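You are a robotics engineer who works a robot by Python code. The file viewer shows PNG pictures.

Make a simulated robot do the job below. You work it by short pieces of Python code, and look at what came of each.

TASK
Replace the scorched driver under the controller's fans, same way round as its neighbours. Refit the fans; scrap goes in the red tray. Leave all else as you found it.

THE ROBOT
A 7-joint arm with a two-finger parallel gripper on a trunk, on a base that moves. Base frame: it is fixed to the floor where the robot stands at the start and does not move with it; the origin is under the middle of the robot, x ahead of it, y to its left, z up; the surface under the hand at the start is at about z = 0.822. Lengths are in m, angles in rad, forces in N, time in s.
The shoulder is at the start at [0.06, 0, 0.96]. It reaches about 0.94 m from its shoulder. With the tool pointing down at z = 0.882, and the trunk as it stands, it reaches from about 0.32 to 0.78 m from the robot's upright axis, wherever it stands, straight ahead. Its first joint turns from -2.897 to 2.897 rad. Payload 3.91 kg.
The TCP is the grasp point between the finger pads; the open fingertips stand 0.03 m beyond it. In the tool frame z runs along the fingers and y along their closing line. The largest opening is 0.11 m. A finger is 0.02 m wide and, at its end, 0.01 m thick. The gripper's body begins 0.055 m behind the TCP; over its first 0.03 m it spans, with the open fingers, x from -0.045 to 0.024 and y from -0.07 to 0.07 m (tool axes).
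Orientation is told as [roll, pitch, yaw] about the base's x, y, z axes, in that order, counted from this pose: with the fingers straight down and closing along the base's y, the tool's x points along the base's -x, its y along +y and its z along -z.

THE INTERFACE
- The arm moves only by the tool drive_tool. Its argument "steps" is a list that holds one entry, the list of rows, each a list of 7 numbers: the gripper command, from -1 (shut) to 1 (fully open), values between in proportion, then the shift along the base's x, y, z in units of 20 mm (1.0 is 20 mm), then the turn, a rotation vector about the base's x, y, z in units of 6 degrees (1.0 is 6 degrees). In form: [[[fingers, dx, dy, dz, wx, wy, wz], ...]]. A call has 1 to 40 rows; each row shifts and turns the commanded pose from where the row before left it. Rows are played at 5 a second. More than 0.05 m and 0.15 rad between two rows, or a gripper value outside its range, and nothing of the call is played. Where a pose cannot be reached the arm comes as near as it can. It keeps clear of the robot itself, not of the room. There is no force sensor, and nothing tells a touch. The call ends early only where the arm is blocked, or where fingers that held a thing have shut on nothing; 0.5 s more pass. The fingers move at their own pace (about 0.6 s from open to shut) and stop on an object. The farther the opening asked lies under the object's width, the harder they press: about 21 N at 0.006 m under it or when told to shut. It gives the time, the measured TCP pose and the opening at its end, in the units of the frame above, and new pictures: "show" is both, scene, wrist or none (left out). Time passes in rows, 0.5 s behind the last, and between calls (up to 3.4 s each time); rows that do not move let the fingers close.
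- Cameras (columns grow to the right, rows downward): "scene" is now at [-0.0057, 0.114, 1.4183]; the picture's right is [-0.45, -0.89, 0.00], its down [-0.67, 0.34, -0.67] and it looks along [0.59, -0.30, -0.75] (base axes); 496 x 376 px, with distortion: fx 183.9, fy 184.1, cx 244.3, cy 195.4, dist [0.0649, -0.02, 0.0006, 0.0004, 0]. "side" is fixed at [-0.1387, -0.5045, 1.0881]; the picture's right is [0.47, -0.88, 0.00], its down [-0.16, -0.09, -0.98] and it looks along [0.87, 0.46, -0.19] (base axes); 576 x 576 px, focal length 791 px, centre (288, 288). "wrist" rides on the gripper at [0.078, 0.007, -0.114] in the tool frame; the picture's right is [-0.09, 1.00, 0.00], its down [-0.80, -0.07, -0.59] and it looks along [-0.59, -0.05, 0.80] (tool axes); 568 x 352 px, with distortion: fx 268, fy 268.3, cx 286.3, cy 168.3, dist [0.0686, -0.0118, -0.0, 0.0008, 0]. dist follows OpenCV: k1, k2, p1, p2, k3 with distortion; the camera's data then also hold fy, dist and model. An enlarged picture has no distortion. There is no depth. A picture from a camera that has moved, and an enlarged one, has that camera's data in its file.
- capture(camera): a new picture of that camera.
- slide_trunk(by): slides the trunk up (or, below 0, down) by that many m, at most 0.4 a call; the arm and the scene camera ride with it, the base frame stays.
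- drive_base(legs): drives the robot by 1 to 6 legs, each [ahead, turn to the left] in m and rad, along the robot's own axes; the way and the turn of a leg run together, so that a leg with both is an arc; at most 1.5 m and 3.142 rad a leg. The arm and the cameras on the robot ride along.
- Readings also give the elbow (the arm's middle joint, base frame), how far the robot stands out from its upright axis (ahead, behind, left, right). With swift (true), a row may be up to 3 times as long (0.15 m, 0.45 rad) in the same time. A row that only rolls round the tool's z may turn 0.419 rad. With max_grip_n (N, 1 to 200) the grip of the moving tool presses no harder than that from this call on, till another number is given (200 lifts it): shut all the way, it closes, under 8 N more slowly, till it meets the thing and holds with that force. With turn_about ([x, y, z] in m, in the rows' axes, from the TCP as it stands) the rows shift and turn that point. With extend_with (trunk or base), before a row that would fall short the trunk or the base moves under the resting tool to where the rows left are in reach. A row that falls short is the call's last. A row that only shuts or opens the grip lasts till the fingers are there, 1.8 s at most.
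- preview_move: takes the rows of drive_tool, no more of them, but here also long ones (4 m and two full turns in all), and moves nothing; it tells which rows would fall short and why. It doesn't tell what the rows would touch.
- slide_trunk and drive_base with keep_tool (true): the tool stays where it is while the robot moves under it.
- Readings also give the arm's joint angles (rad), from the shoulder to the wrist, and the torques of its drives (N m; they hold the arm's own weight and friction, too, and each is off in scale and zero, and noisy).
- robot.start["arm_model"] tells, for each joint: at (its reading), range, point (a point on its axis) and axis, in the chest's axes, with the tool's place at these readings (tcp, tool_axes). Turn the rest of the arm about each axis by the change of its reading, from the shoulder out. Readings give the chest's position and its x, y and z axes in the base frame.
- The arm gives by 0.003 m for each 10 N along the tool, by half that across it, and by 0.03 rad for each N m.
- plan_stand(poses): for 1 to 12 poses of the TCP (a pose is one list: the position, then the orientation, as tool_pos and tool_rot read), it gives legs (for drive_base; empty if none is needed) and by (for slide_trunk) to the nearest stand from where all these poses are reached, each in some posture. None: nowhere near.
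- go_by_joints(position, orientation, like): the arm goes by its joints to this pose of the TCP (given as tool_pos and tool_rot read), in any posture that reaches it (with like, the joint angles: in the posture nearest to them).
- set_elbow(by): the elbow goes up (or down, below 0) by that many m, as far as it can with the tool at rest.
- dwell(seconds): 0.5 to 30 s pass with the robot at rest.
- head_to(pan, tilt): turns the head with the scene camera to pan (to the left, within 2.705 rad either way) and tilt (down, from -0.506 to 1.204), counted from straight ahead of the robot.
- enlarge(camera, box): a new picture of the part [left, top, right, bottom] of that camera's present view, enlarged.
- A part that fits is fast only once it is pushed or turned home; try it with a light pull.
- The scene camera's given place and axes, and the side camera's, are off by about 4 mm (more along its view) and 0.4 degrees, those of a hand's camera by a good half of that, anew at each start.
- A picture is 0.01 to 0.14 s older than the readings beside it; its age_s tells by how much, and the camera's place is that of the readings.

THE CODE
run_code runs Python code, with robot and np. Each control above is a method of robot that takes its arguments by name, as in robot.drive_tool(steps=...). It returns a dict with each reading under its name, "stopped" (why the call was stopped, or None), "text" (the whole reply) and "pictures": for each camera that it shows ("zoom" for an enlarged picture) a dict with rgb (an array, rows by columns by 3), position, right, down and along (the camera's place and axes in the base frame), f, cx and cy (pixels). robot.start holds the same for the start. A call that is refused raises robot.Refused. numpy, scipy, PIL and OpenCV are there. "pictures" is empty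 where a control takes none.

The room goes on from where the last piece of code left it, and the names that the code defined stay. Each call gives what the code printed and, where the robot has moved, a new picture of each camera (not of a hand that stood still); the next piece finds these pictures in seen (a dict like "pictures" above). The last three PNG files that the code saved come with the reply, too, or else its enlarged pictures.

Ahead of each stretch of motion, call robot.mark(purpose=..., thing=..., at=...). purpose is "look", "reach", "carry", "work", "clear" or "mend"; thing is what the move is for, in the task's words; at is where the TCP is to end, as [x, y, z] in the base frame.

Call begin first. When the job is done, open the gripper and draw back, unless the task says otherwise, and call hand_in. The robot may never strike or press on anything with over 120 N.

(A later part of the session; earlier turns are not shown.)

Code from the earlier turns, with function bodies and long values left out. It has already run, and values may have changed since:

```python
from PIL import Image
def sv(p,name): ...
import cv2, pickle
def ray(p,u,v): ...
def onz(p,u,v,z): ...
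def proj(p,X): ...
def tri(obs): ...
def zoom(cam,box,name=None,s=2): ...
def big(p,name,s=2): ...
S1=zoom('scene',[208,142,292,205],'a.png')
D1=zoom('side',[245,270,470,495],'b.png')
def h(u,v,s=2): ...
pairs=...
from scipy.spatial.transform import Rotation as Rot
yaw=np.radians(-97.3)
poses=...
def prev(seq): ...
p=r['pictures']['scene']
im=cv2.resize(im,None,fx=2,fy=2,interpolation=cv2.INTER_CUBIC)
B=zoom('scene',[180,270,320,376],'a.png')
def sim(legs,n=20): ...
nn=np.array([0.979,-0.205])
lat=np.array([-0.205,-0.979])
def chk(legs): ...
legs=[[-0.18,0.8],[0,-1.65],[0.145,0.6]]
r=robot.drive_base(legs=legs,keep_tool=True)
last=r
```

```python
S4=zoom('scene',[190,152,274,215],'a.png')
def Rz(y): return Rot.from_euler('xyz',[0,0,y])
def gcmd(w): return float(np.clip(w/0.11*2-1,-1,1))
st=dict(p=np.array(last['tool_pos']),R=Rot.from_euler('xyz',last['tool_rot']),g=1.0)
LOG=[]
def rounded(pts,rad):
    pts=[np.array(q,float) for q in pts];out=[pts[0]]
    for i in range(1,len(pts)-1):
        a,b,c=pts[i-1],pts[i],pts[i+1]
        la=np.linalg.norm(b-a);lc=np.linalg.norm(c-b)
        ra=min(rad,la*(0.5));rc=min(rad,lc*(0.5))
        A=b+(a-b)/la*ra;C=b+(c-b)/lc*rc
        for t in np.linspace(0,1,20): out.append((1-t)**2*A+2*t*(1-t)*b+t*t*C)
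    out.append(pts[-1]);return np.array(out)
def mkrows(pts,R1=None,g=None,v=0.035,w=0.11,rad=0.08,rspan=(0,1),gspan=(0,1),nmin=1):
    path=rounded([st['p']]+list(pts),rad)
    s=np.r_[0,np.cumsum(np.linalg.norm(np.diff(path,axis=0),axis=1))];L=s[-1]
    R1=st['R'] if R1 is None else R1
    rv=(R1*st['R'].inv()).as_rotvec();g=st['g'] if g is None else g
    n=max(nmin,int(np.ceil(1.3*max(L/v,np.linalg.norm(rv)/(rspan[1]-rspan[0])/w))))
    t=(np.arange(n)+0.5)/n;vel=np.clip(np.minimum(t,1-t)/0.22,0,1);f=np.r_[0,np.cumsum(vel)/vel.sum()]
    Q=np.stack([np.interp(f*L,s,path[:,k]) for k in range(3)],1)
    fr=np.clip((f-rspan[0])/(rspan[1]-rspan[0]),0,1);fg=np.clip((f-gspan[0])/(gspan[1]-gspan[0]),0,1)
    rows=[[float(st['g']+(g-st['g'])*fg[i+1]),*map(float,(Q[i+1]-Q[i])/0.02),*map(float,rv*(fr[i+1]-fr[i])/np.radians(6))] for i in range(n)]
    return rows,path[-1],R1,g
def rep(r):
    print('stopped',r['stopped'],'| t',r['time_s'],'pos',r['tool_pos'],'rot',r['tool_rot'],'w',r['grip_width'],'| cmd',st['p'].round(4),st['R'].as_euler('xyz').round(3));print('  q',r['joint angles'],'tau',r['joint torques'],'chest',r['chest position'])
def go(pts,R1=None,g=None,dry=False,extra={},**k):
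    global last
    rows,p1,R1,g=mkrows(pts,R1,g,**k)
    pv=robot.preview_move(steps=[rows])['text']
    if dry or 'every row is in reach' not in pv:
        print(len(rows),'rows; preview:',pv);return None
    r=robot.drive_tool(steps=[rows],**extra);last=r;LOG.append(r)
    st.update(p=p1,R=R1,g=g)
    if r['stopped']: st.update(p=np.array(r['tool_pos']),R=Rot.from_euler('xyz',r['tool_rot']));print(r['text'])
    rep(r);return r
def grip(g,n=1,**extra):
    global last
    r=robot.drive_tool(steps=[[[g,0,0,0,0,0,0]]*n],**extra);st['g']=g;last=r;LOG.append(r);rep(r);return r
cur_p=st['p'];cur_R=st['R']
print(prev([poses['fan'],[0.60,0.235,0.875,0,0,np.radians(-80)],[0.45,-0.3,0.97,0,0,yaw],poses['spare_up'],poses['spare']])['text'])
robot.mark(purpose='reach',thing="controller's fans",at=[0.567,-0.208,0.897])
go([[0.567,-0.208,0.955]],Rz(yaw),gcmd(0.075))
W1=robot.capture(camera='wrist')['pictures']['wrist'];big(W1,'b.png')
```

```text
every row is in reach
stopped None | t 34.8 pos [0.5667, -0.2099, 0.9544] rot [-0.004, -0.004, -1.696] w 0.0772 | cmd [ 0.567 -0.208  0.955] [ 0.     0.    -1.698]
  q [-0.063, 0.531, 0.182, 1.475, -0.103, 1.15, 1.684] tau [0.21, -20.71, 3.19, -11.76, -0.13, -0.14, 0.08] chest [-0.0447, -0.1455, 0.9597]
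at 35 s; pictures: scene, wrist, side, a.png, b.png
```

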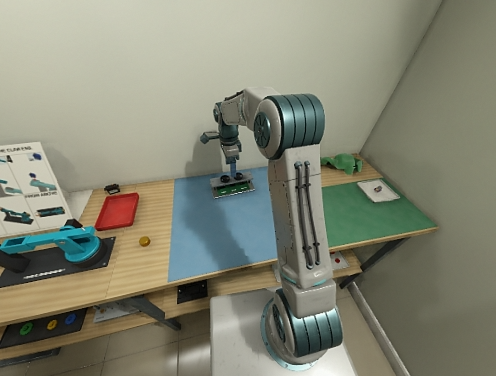

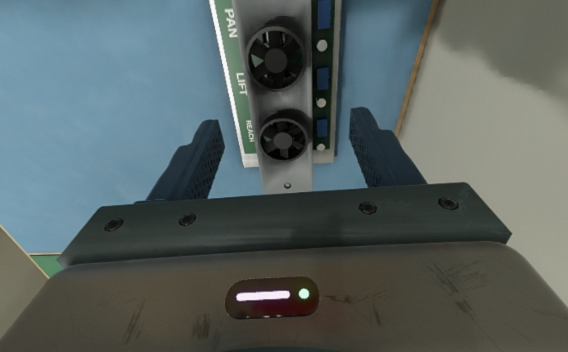

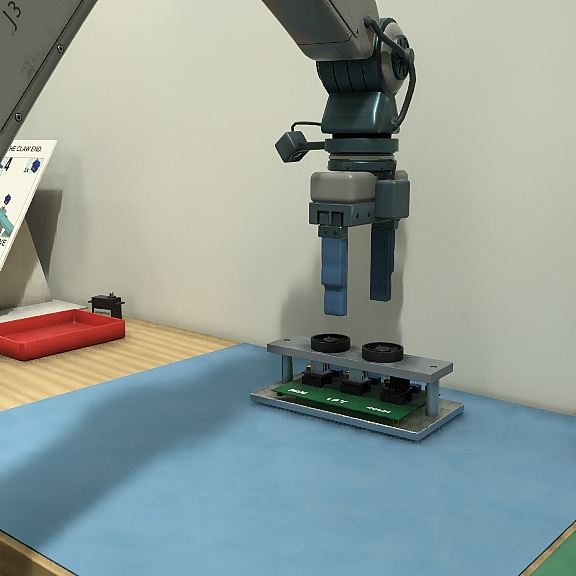

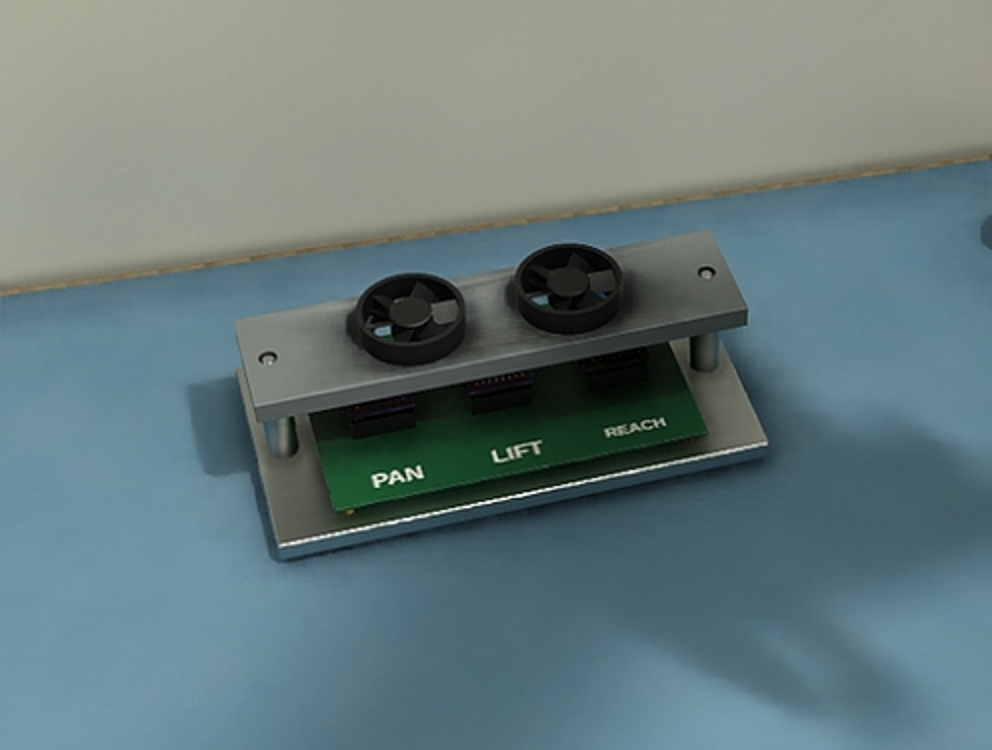

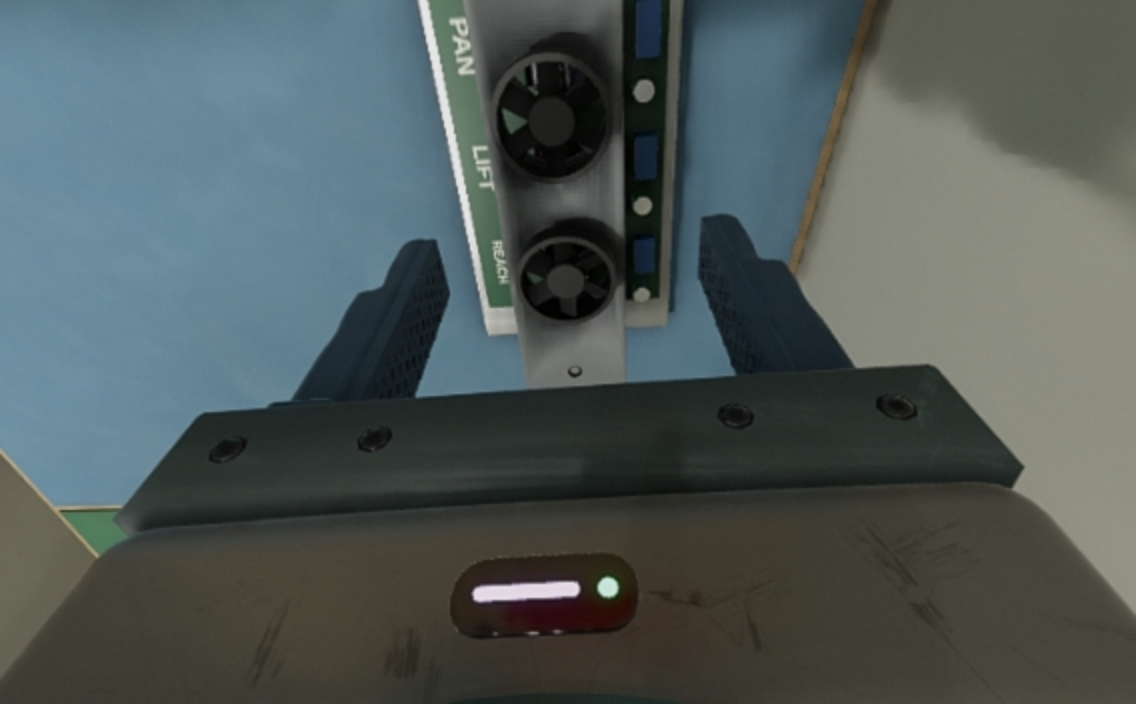

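```python
T1=(np.array(last['tool_pos']),Rot.from_euler('xyz',last['tool_rot']),last['grip_width'])
W1z=zoom('wrist',[130,0,450,198],'a.png',2.5)
D2=zoom('side',[305,255,405,355],'b.png')
S5=zoom('scene',[190,135,274,198],'c.png')
print({k:v for k,v in W1z.items() if k!='rgb'})
def fingers(T,z=0.03):
    p,R,w=T
    Rt=R.as_matrix()@np.diag([-1,1,-1])
    return {(sx,sy):p+Rt@np.array([sx*0.01,sy*w/2,z]) for sx in (1,-1) for sy in (1,-1)}
for k,X in fingers(T1).items(): print(k,((proj(W1z,X)[0]+.5)*2.5-.5).round(0),((proj(D2,X)[0]+.5)*2-.5).round(0),((proj(S5,X)[0]+.5)*2-.5).round(0))
```

```text
{'position': array([ 0.5855, -0.1337,  1.0687]), 'right': array([ 0.9777, -0.2099, -0.0034]), 'down': array([-0.1664, -0.7847,  0.5971]), 'along': array([-0.128 , -0.5833, -0.8021]), 'f': 485.3, 'cx': 278.0, 'cy': 297.1, 'age_s': 0.021}
(1, 1) [975. 478.] [756. 529.] [435. 368.]
(1, -1) [380. 526.] [296. 679.] [487. 501.]
(-1, 1) [967. 614.] [955. 554.] [488. 358.]
(-1, -1) [414. 655.] [505. 709.] [543. 490.]
at 35 s; pictures: a.png, b.png, c.png
```

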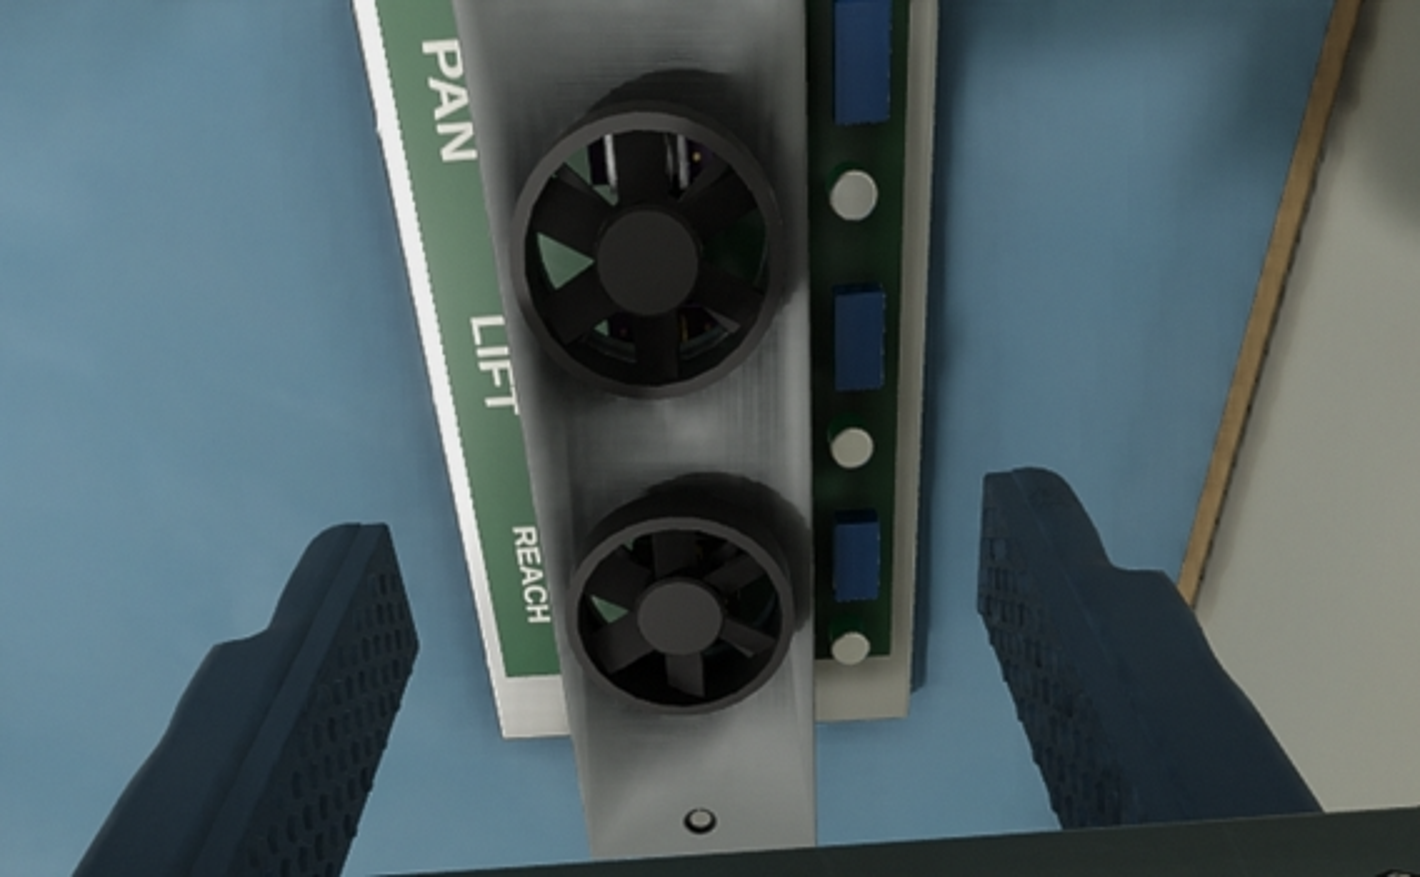

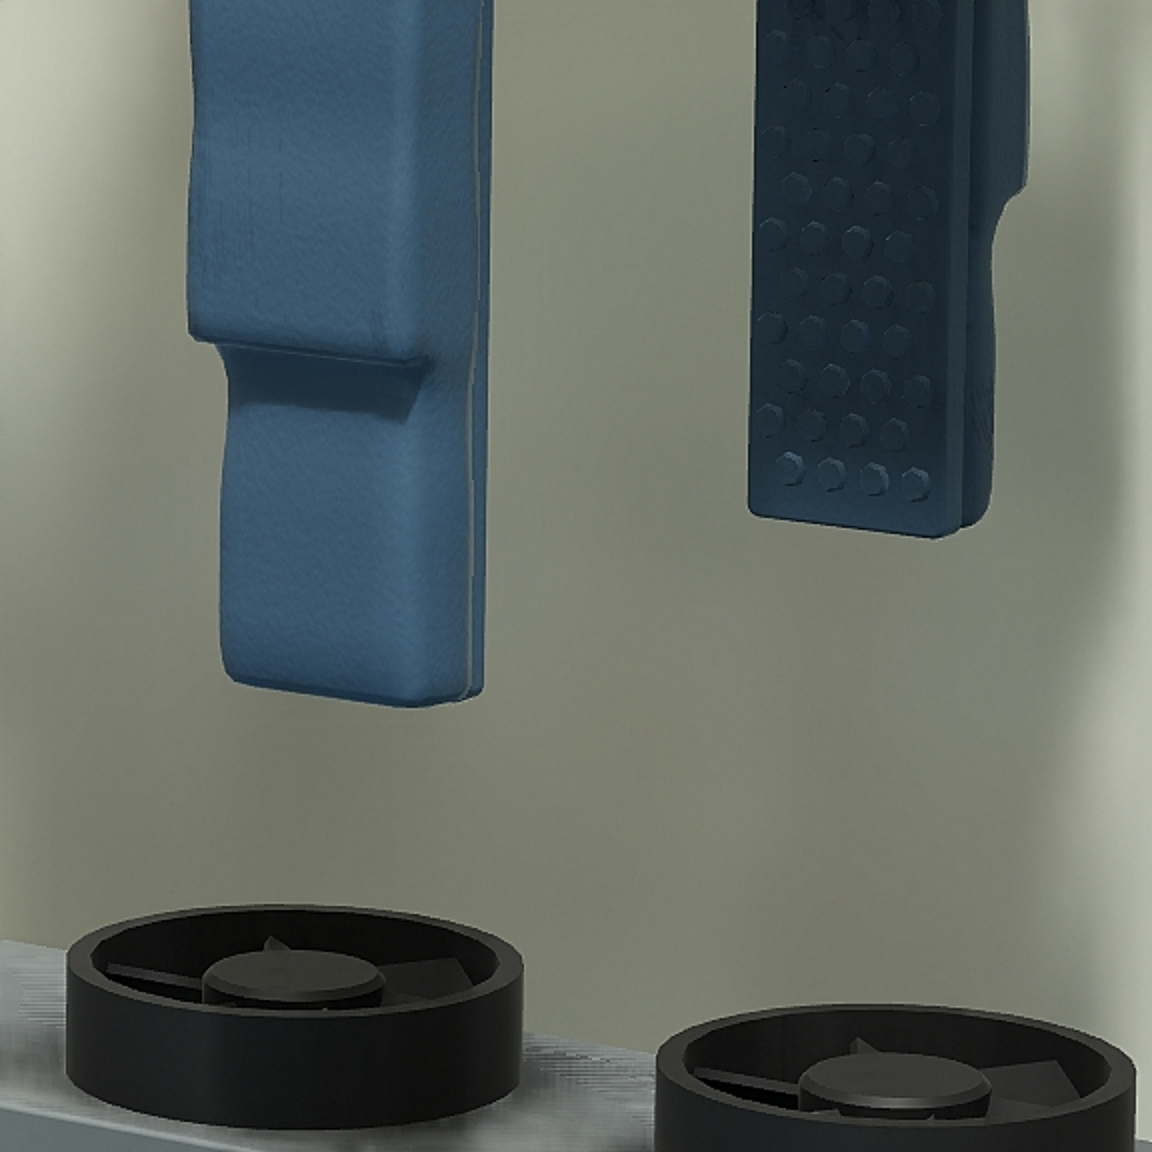

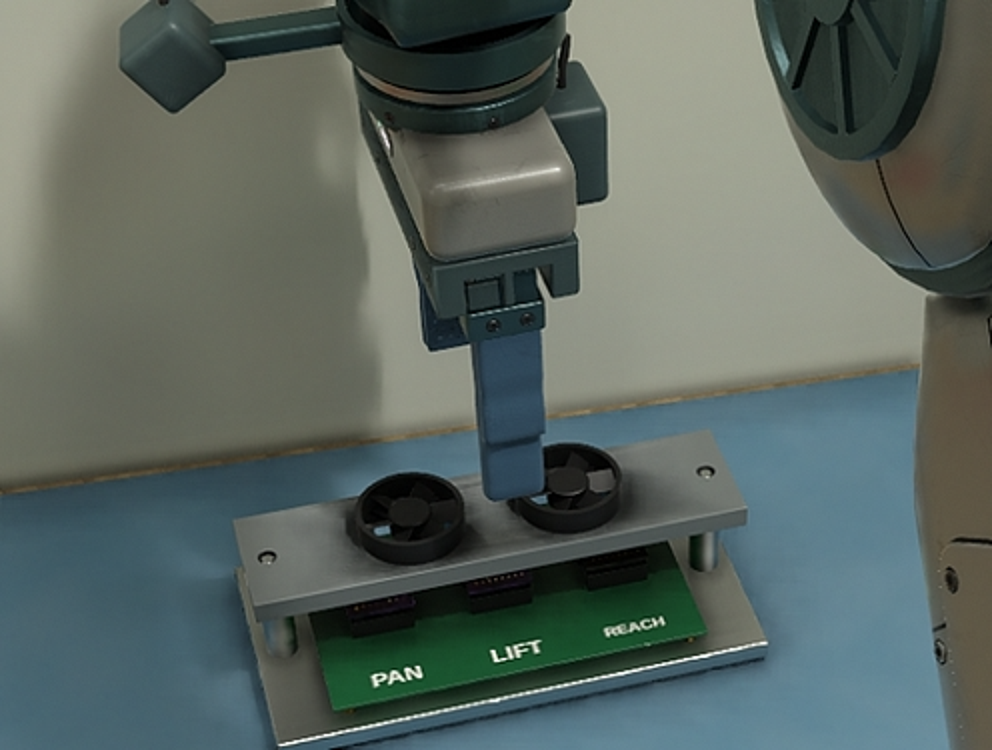

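```python
from scipy.optimize import least_squares
D0=zoom('side',[280,0,576,300])
T0=(np.array(robot.start['tool_pos']),Rot.from_euler('xyz',robot.start['tool_rot']),0.1099)
def corr(p,c):
    M=np.stack([p['right'],p['down'],p['along']],1)
    M2=M@Rot.from_rotvec(c[3:]).as_matrix()
    q=dict(p);q.update(position=np.array(p['position'])+M@c[:3],right=M2[:,0],down=M2[:,1],along=M2[:,2]);return q
# controller model: local x = toward wall, y = left
names=['cx','cy','cz','yaw','pw','pl','hy','fy','fz','bx0','bx1','bl','bz','qx0','ql','qz']
x0=dict(cx=.567,cy=-.208,cz=.881,yaw=-.127,pw=.0235,pl=.092,hy=.0835,fy=.03,fz=.009,bx0=-.048,bx1=.048,bl=.094,bz=-.048,qx0=-.043,ql=.072,qz=-.041)
def model(m):
    L=dict(pBL=(m['pw'],m['pl'],0),pFL=(-m['pw'],m['pl'],0),pFR=(-m['pw'],-m['pl'],0),pBR=(m['pw'],-m['pl'],0),hL=(0,m['hy'],0),hR=(0,-m['hy'],0),fanL=(0,m['fy'],m['fz']),fanR=(0,-m['fy'],m['fz']),
     bFL=(m['bx0'],m['bl'],m['bz']),bFR=(m['bx0'],-m['bl'],m['bz']),bBR=(m['bx1'],-m['bl'],m['bz']),pcbFL=(m['qx0'],m['ql'],m['qz']),pcbFR=(m['qx0'],-m['ql'],m['qz']))
    return {k:Rz(m['yaw']).apply(v)+[m['cx'],m['cy'],m['cz']] for k,v in L.items()}
OBS=[]
for k,(a,b) in pairs.items(): OBS+= [('scene',S1,k,h(*a),0.8),('side',D1,k,h(*b),0.8)]
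OBS.append(('side',D1,'bBR',h(1121,683),1))
for k,uv in dict(pBL=(234,321),pFL=(254,407),pFR=(748,308),pBR=(711,231),hL=(267.5,358),hR=(706,272.5),bFL=(278,546),bFR=(767,443),pcbFL=(333,511),pcbFR=(708,433),fanL=(410,311),fanR=(568,281)).items(): OBS.append(('scene',S4,k,h(*uv),0.8))
for k,uv in dict(fanL=(647.5,261.5),fanR=(679.5,619),hR=(700,820),bFR=(503,738),bBR=(908,717),pcbFR=(506,677)).items(): OBS.append(('wrist',W1z,k,h(*uv,2.5),0.6))
for k,uv in dict(fanL=(294,971),fanR=(895,1075)).items(): OBS.append(('side',D2,k,h(*uv),1.2))
F1=fingers(T1);F0=fingers(T0)
for k,uv in {(1,1):(984,474),(1,-1):(387,523),(-1,1):(977,610),(-1,-1):(420,650)}.items(): OBS.append(('wrist',W1z,F1[k],h(*uv,2.5),1.0))
for k,uv in {(1,1):(747,516),(-1,1):(944,541),(-1,-1):(486,695)}.items(): OBS.append(('side',D2,F1[k],h(*uv),3.5))
for k,uv in {(1,1):(188,1070),(-1,1):(236,1052),(1,-1):(866,1132)}.items(): OBS.append(('side',D0,F0[k],h(*uv),2.5))
LINES=[('wrist',W1z,'pFL','pFR',h(452,0,2.5),0.6),('wrist',W1z,'pFL','pFR',h(591,857,2.5),0.6),('wrist',W1z,'pBL','pBR',h(805,0,2.5),0.6),('wrist',W1z,'pBL','pBR',h(816,843,2.5),0.6)]
pri=dict(scene=np.r_[.003,.003,.005,[.005]*3],side=np.r_[.003,.003,.005,[.005]*3],wrist=np.r_[.0017,.0017,.003,[.003]*3])
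def unpack(x): return dict(zip(names,x[:len(names)])),dict(zip(['scene','side','wrist'],x[len(names):].reshape(3,6)))
def res(x):
    m,C=unpack(x);M=model(m);r=[]
    for cam,p,k,uv,s in OBS:
        X=M[k] if isinstance(k,str) else k
        r+=list((proj(corr(p,C[cam]),X)[0]-uv)/s)
    for cam,p,a,b,uv,s in LINES:
        A,B_=proj(corr(p,C[cam]),[M[a],M[b]]);d=(B_-A)/np.linalg.norm(B_-A);e=np.array(uv)-A;r.append((d[0]*e[1]-d[1]*e[0])/s)
    for c in C: r+=list(C[c]/pri[c])
    return np.array(r)
sol=least_squares(res,np.r_[[x0[k] for k in names],np.zeros(18)],x_scale=1e-3,loss='soft_l1')
m,C=unpack(sol.x);sd=np.sqrt(np.diag(np.linalg.inv(sol.jac.T@sol.jac)))
for i,k in enumerate(names): print(k,round(m[k],4),round(sd[i],4))
for c in C: print(c,C[c].round(4))
r_=res(sol.x)
for i,o in enumerate(OBS):
    if np.abs(r_[2*i:2*i+2]).max()>1.2: print(o[0],o[2],r_[2*i:2*i+2].round(1))
print(r_[2*len(OBS):].round(1))
```

```text
cx 0.5626 0.0002
cy -0.209 0.0003
cz 0.8793 0.0004
yaw -0.1427 0.0021
pw 0.0235 0.0001
pl 0.0923 0.0003
hy 0.0834 0.0003
fy 0.0297 0.0001
fz 0.0091 0.0002
bx0 -0.0489 0.0003
bx1 0.0492 0.0004
bl 0.0938 0.0003
bz -0.0473 0.0003
qx0 -0.0433 0.0003
ql 0.0718 0.0003
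qz -0.0404 0.0003
scene [ 0.0006  0.0023 -0.0052 -0.0047  0.0015  0.0027]
side [-0.0004 -0.      0.0054 -0.0014  0.0028  0.0028]
wrist [-0.001   0.0004  0.0002 -0.0004 -0.0004 -0.0003]
scene pBL [-0.1 -1.3]
scene pFL [-0.7 -1.4]
side pFR [ 3.2 -0.6]
side hL [-0.2  1.5]
wrist hR [0.1 1.2]
[ 0.1 -0.2 -0.1 -0.1  0.2  0.8 -1.  -0.9  0.3  0.5 -0.1 -0.   1.1 -0.3
  0.6  0.6 -0.6  0.2  0.1 -0.1 -0.1 -0.1]
at 35 s; pictures: 046_zoom.png
```

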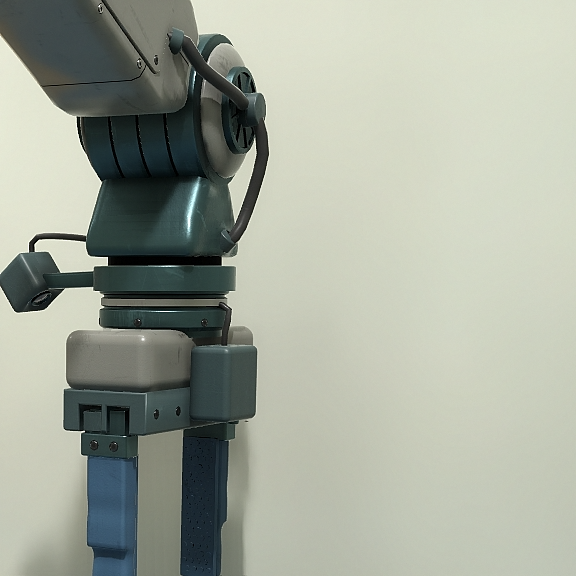

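```python
def sync(): st.update(p=np.array(last['tool_pos']),R=Rot.from_euler('xyz',last['tool_rot']))
def tool(r=None):
    r=r or last
    return (np.array(r['tool_pos']),Rot.from_euler('xyz',r['tool_rot']),r['grip_width'])
S6=zoom('scene',[338,158,420,220],'c.png')
sync()
YAW=m['yaw']-np.pi/2
go([[0.5626,-0.209,0.925],[0.5626,-0.209,0.9018]],Rz(YAW),gcmd(0.06),v=0.012,rad=0.01,rspan=(0,0.6))
D3=zoom('side',[305,300,405,400],'b.png')
W2z=zoom('wrist',[130,0,450,198],'a.png',2.5)
```

```text
stopped None | t 36.2 pos [0.5616, -0.2061, 0.9009] rot [0.001, -0.001, -1.709] w 0.0611 | cmd [ 0.5626 -0.209   0.9018] [ 0.     0.    -1.713]
  q [-0.047, 0.571, 0.201, 1.571, -0.127, 1.009, 1.721] tau [0.28, -20.42, 3.23, -11.0, -0.13, -0.14, 0.07] chest [-0.0447, -0.1455, 0.9602]
at 36 s; pictures: scene, wrist, side, c.png, b.png, a.png
```

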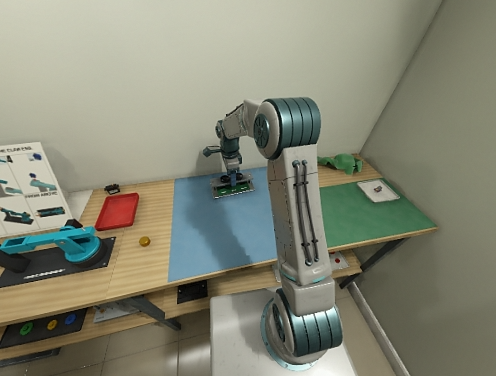

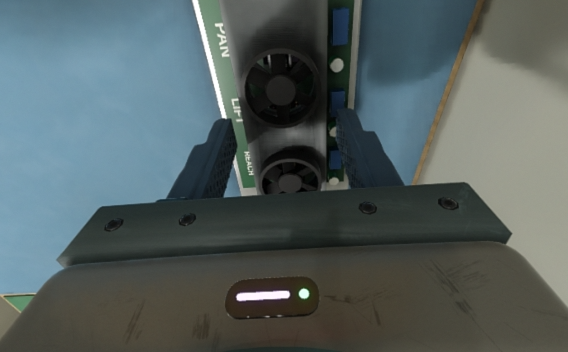

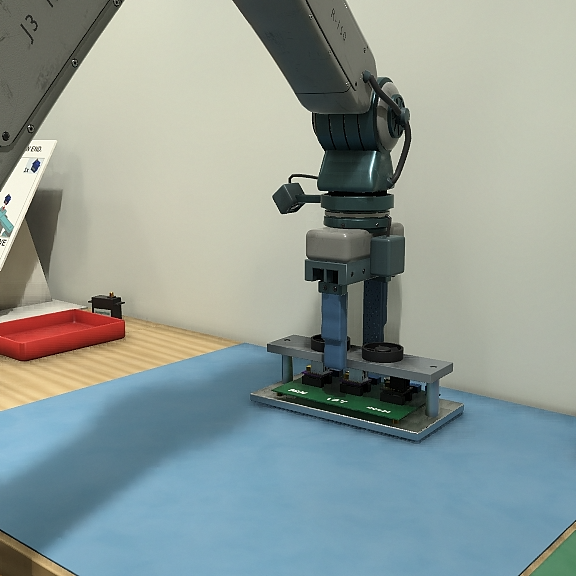

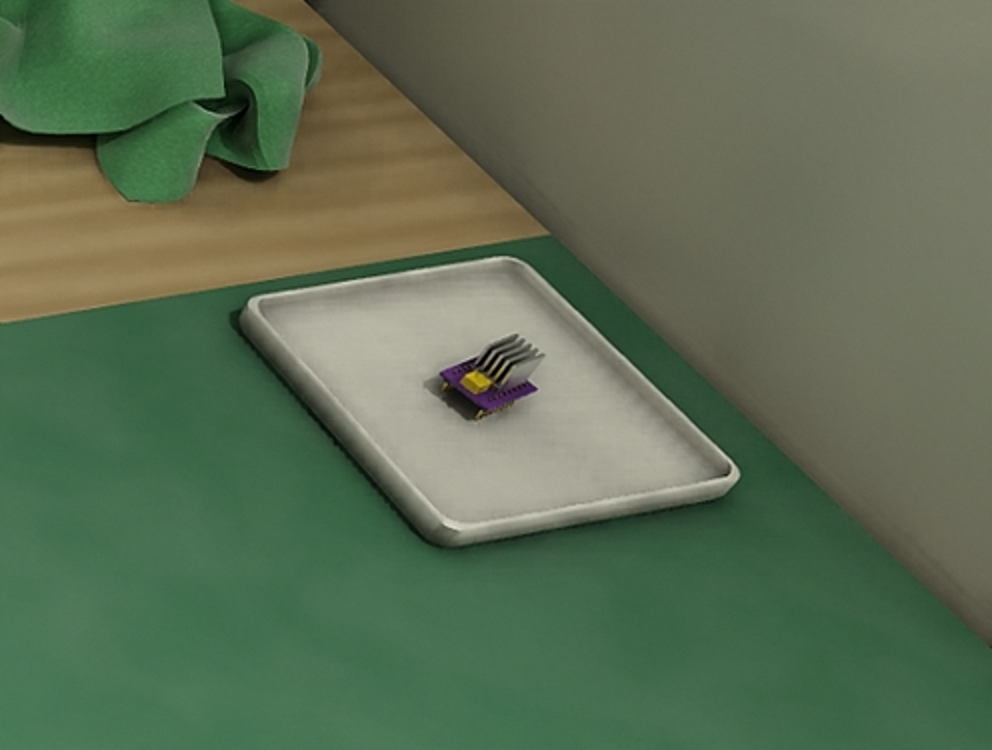

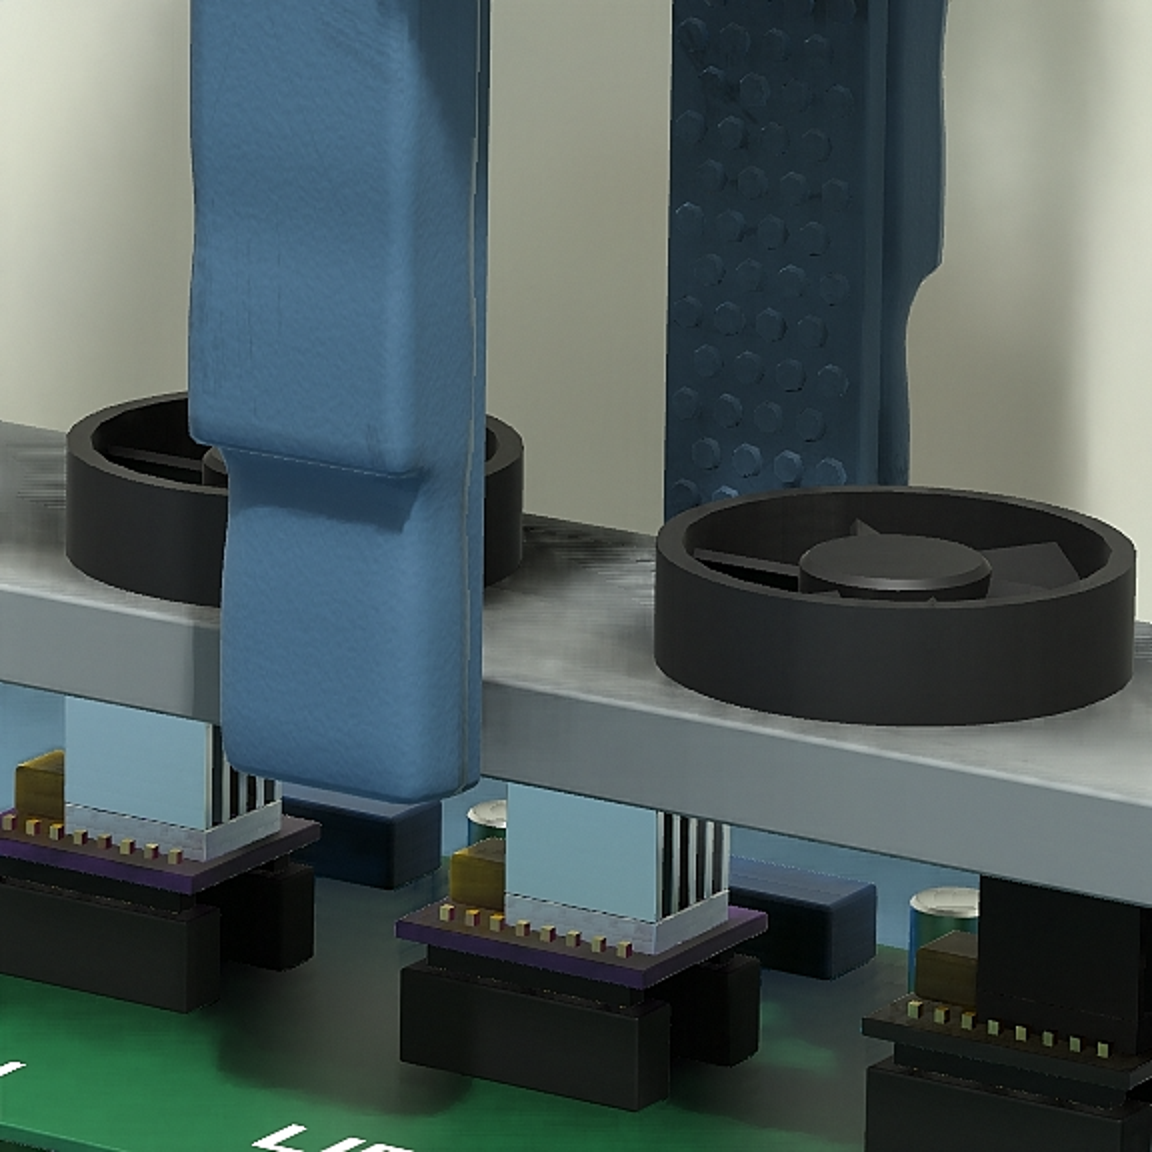

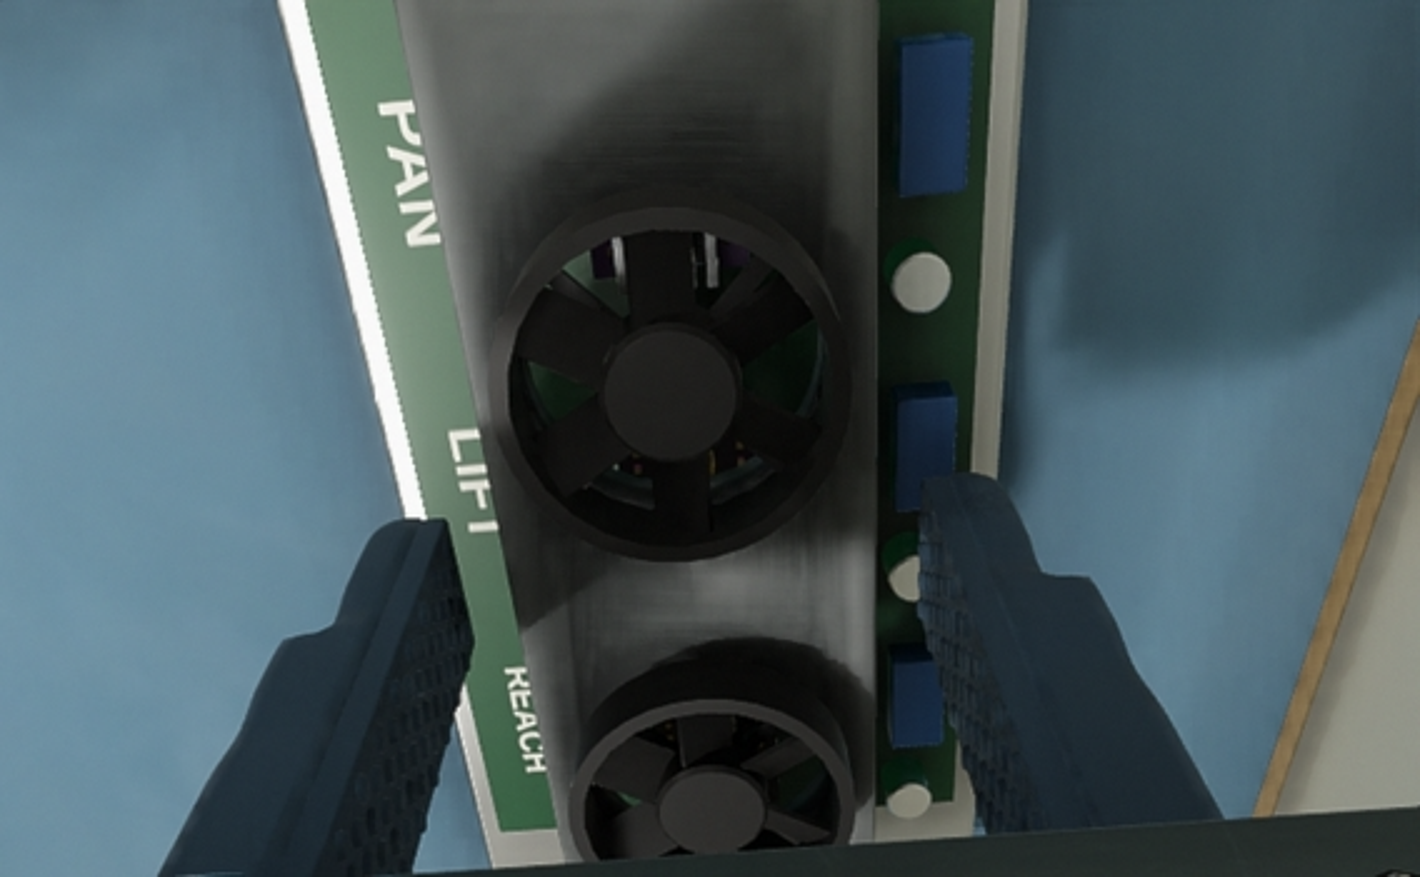

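```python
T2=tool();M=model(m)
def px(p,X,cam,s=2): return ((proj(corr(p,C[cam]),X)[0]+.5)*s-.5).round(0)
for k,X in fingers(T2).items(): print(k,px(W2z,X,'wrist',2.5),px(D3,X,'side'))
for k,X in fingers(T1).items(): print('T1',k,px(W1z,X,'wrist',2.5),px(D2,X,'side'))
for k in ('fanL','fanR','pcbFR'): print(k,px(W2z,M[k],'wrist',2.5))
Wc=corr(W2z,C['wrist'])
def loc(X): return (Rz(m['yaw']).inv().apply(np.array(X)-[m['cx'],m['cy'],0])*1000).round(2)
for uv,z in [((670,394),.8884),((712,812),.8884),((397,0),.8793),((564,858),.8793),((878,0),.8793),((874,838),.8793),((499,832),.8389)]: print(loc(onz(Wc,*h(*uv,2.5),z)))
print(loc(T2[0]))
```

```text
(1, 1) [908. 451.] [630. 605.]
(1, -1) [436. 491.] [256. 764.]
(-1, 1) [906. 589.] [827. 639.]
(-1, -1) [467. 623.] [460. 804.]
T1 (1, 1) [983. 474.] [742. 515.]
T1 (1, -1) [388. 522.] [280. 667.]
T1 (-1, 1) [976. 610.] [942. 540.]
T1 (-1, -1) [421. 651.] [490. 697.]
fanL [665. 390.]
fanR [708. 811.]
pcbFR [499. 829.]
[4.400e-01 2.932e+01 8.884e+02]
[ 4.700e-01 -2.999e+01  8.884e+02]
[-22.68  67.35 879.3 ]
[-23.1  -44.64 879.3 ]
[ 23.97  63.39 879.3 ]
[ 23.86 -44.68 879.3 ]
[-43.43 -72.49 838.9 ]
[ -1.43   2.73 900.9 ]
at 36 s; pictures: none, as the robot has not moved
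```

```python
r=robot.capture(camera='wrist');print(r['text'],r.keys())
def camM(p): return Rot.from_matrix(np.stack([p['right'],p['down'],p['along']],1))
w0=robot.start['pictures']['wrist']
R_tc=T0[1].inv()*camM(w0);p_tc=T0[1].inv().apply(w0['position']-T0[0])
def toolfrom(p):
    R=camM(p)*R_tc.inv();return np.array(p['position'])-R.apply(p_tc),R
def now(pr=True):
    p,R=toolfrom(robot.capture(camera='wrist')['pictures']['wrist'])
    if pr: print('now',p.round(4),R.as_euler('xyz').round(4),'loc',loc(p),'| cmd loc',loc(st['p']),st['R'].as_euler('xyz').round(4))
    return p,R
for q in (W1,W1z,W2z,seen['wrist']):
    a,b=toolfrom(q);print(a.round(4),b.as_euler('xyz').round(4))
now()
```

```text
taken dict_keys(['stopped', 'text', 'taken', 'pictures'])
[ 0.5698 -0.2099  0.9546] [-0.0027 -0.0021 -1.6943]
[ 0.5698 -0.2099  0.9546] [-0.0027 -0.0021 -1.6943]
[ 0.5654 -0.2094  0.9028] [ 3.40e-03  1.10e-03 -1.71e+00]
[ 0.5654 -0.2094  0.9028] [ 3.40e-03  1.10e-03 -1.71e+00]
now [ 0.5654 -0.2094  0.9028] [ 3.40e-03  1.10e-03 -1.71e+00] loc [2.8200e+00 3.0000e-02 9.0278e+02] | cmd loc [-3.000e-02  0.000e+00  9.018e+02] [ 0.      0.     -1.7135]
at 36 s; pictures: none, as the robot has not moved
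```

```python
ex=Rz(m['yaw']).apply([1,0,0]);ey=Rz(m['yaw']).apply([0,1,0]);ez=np.array([0,0,1.])
def rows_(lst,**extra):
    # lst of (g, shift[m], rotvec)
    global last
    rows=[]
    for it in lst:
        g,d=it[0],np.array(it[1],float);rv=np.array(it[2],float) if len(it)>2 else np.zeros(3)
        rows.append([float(g),*map(float,d/0.02),*map(float,rv/np.radians(6))]);st['p']=st['p']+d;st['R']=Rot.from_rotvec(rv)*st['R'];st['g']=g
    r=robot.drive_tool(steps=[rows],**extra);last=r;LOG.append(r);rep(r)
    if r['stopped']: print(r['text'])
    return r
Z=np.zeros(3)
rows_([(gcmd(0.052),ex*0.0007-ez*0.0006),(-1,Z),(-1,Z)])
FANPOSE=dict(p=st['p'].copy(),R=st['R']);now()
Wg=zoom('wrist',[130,0,450,198]);Dg=zoom('side',[245,270,470,495]);DgF=zoom('side',[305,300,405,400])
DgL=zoom('side',[245,310,341,406]);DgR=zoom('side',[380,330,476,426])
robot.mark(purpose='work',thing="controller's fans",at=list(map(float,st['p']+ez*0.016)))
go([st['p']+ez*0.016],v=0.005)
Wl=zoom('wrist',[130,0,450,198],'a.png',2.5);Dl=zoom('side',[245,270,470,495],'b.png');now()
```

```text
stopped None | t 37.4 pos [0.5618, -0.2074, 0.9002] rot [0.001, 0.0, -1.716] w 0.0474 | cmd [ 0.5633 -0.2091  0.9012] [ 0.     0.    -1.713]
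  q [-0.049, 0.576, 0.197, 1.567, -0.126, 1.011, 1.726] tau [0.51, -20.98, 3.18, -12.5, -0.25, -0.66, 0.09] chest [-0.045, -0.1455, 0.9602]
now [ 0.5657 -0.2084  0.9008] [ 8.0000e-04  2.3000e-03 -1.7185e+00] loc [  2.95   1.08 900.8 ] | cmd loc [6.700e-01 0.000e+00 9.012e+02] [ 0.      0.     -1.7135]
stopped None | t 38.7 pos [0.5634, -0.2076, 0.9177] rot [0.001, 0.0, -1.716] w 0.0474 | cmd [ 0.5633 -0.2091  0.9172] [ 0.     0.    -1.713]
  q [-0.049, 0.559, 0.199, 1.543, -0.119, 1.052, 1.721] tau [0.21, -21.48, 3.42, -11.69, -0.06, -0.02, 0.07] chest [-0.0446, -0.1456, 0.9602]
now [ 0.5658 -0.2084  0.9187] [ 9.0000e-04  1.4000e-03 -1.7172e+00] loc [  3.05   1.07 918.67] | cmd loc [6.700e-01 0.000e+00 9.172e+02] [ 0.      0.     -1.7135]
at 39 s; pictures: scene, wrist, side, a.png, b.png
```

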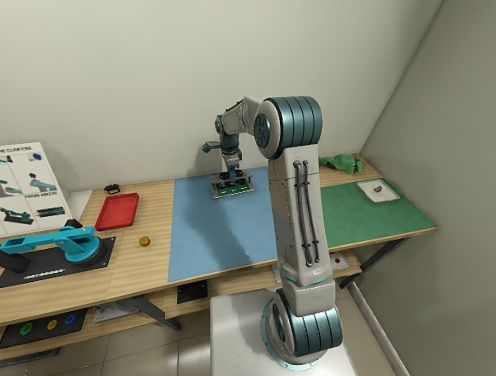

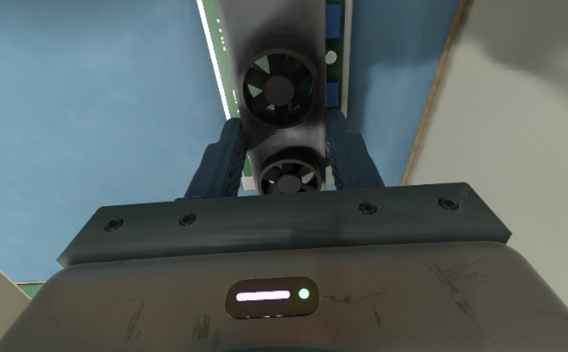

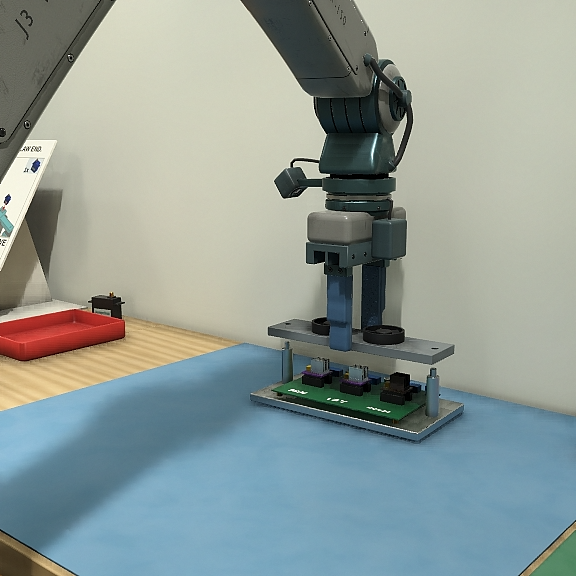

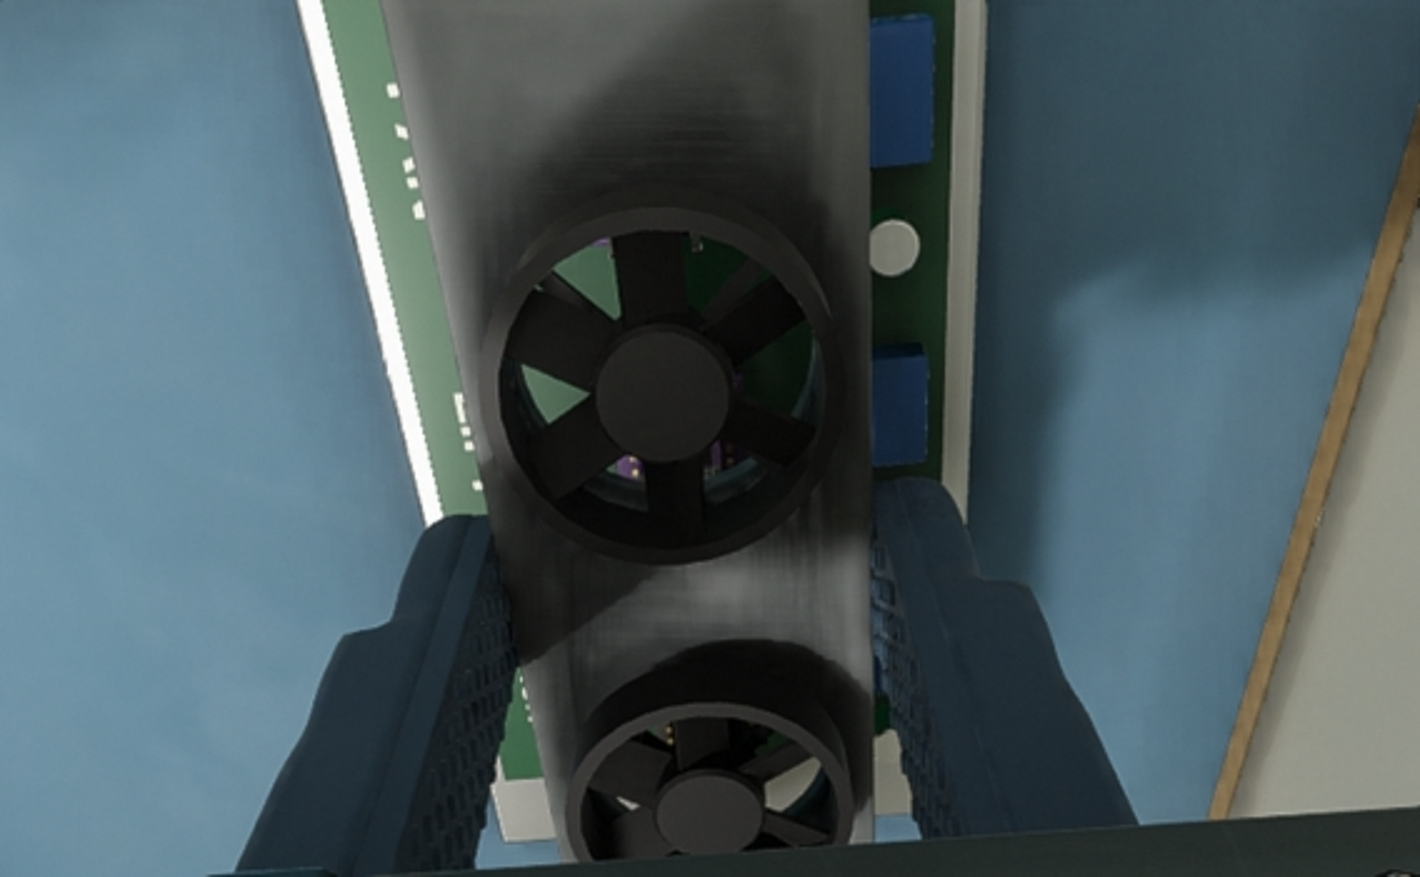

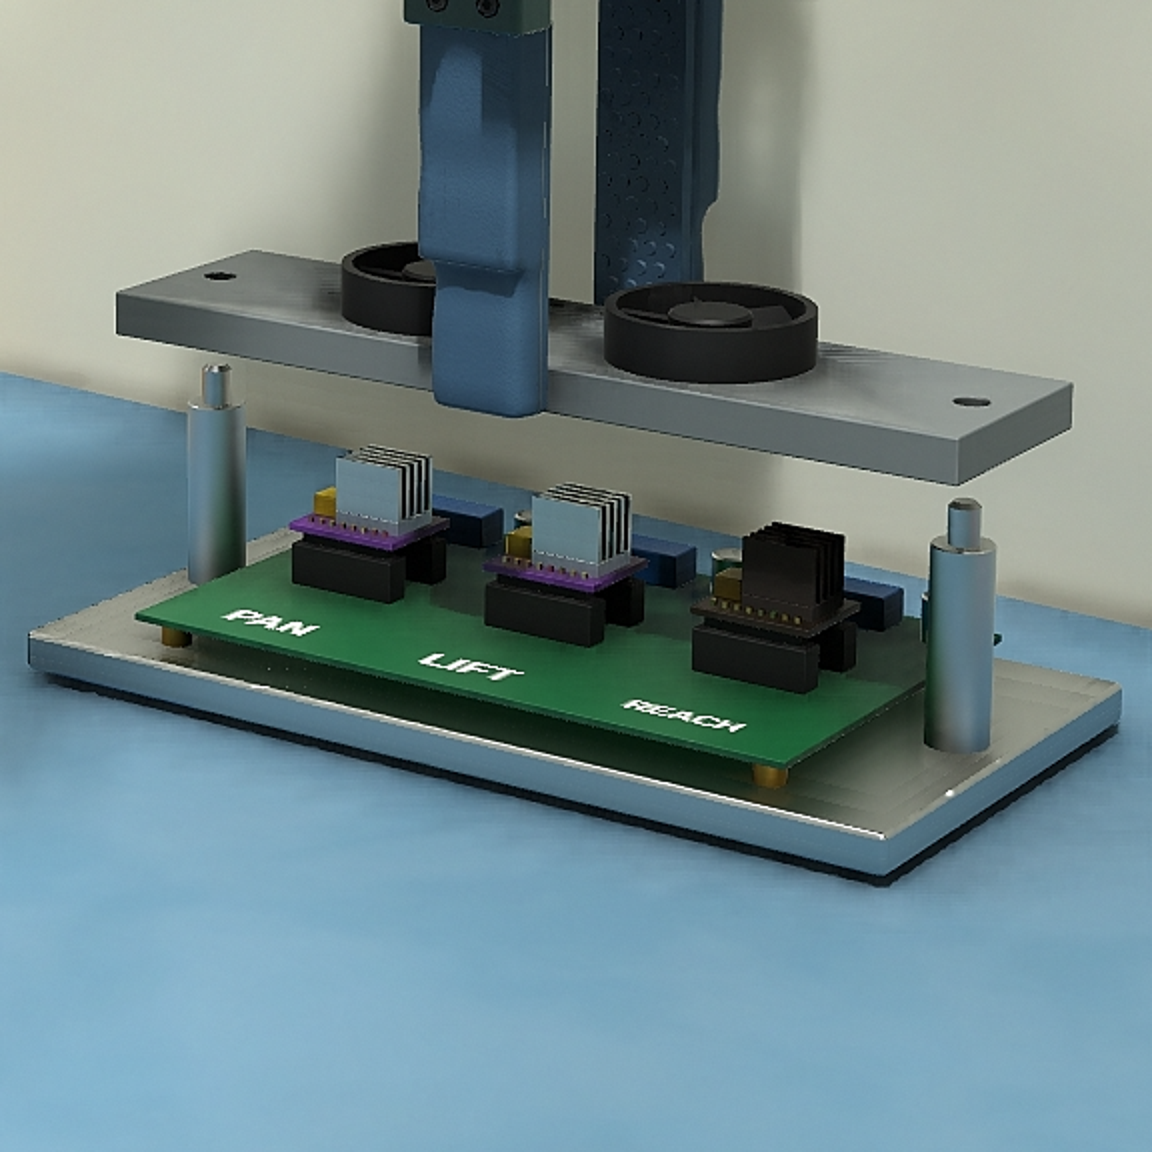

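```python
DlL=zoom('side',[245,310,341,406]);DlR=zoom('side',[380,330,476,426])
PARK=FANPOSE['p']-ex*0.12;PARK[2]=0.8531
robot.mark(purpose='carry',thing="controller's fans",at=list(map(float,PARK)))
a=st['p']+ez*0.008-ex*0.01;b=PARK.copy();b[2]=a[2]
rows,p1,R1,g=mkrows([a,b,PARK+ez*0.006],v=0.022,rad=0.04)
rows_([(-1,np.array(r[1:4])*0.02) for r in rows]+[(-1,-ez*0.003),(-1,-ez*0.002),(-1,-ez*0.001)]);now()
uv=proj(corr(seen['side'],C['side']),PARK-ez*0.025)[0];print(uv)
Dp=zoom('side',[uv[0]-130,uv[1]-130,uv[0]+130,uv[1]+130],'a.png')
BOXD=[350,338,446,434]
Dd=zoom('side',BOXD,'b.png')
Dd2=zoom('side',[290,330,386,426],'c.png')
```

```text
stopped None | t 41.8 pos [0.4454, -0.1905, 0.8533] rot [0.001, 0.0, -1.716] w 0.0474 | cmd [ 0.4445 -0.192   0.8531] [ 0.     0.    -1.713]
  q [-0.054, 0.389, 0.178, 2.049, -0.103, 0.712, 1.742] tau [0.12, -15.85, 2.86, -9.99, -0.18, -0.1, 0.09] chest [-0.0446, -0.1455, 0.9602]
now [ 0.4474 -0.1903  0.853 ] [-3.0000e-04  2.4000e-03 -1.7178e+00] loc [-116.68    2.1   853.  ] | cmd loc [-119.33    0.    853.1 ] [ 0.      0.     -1.7135]
[284.19627708 438.75246907]
at 42 s; pictures: scene, wrist, side, a.png, b.png, c.png
```

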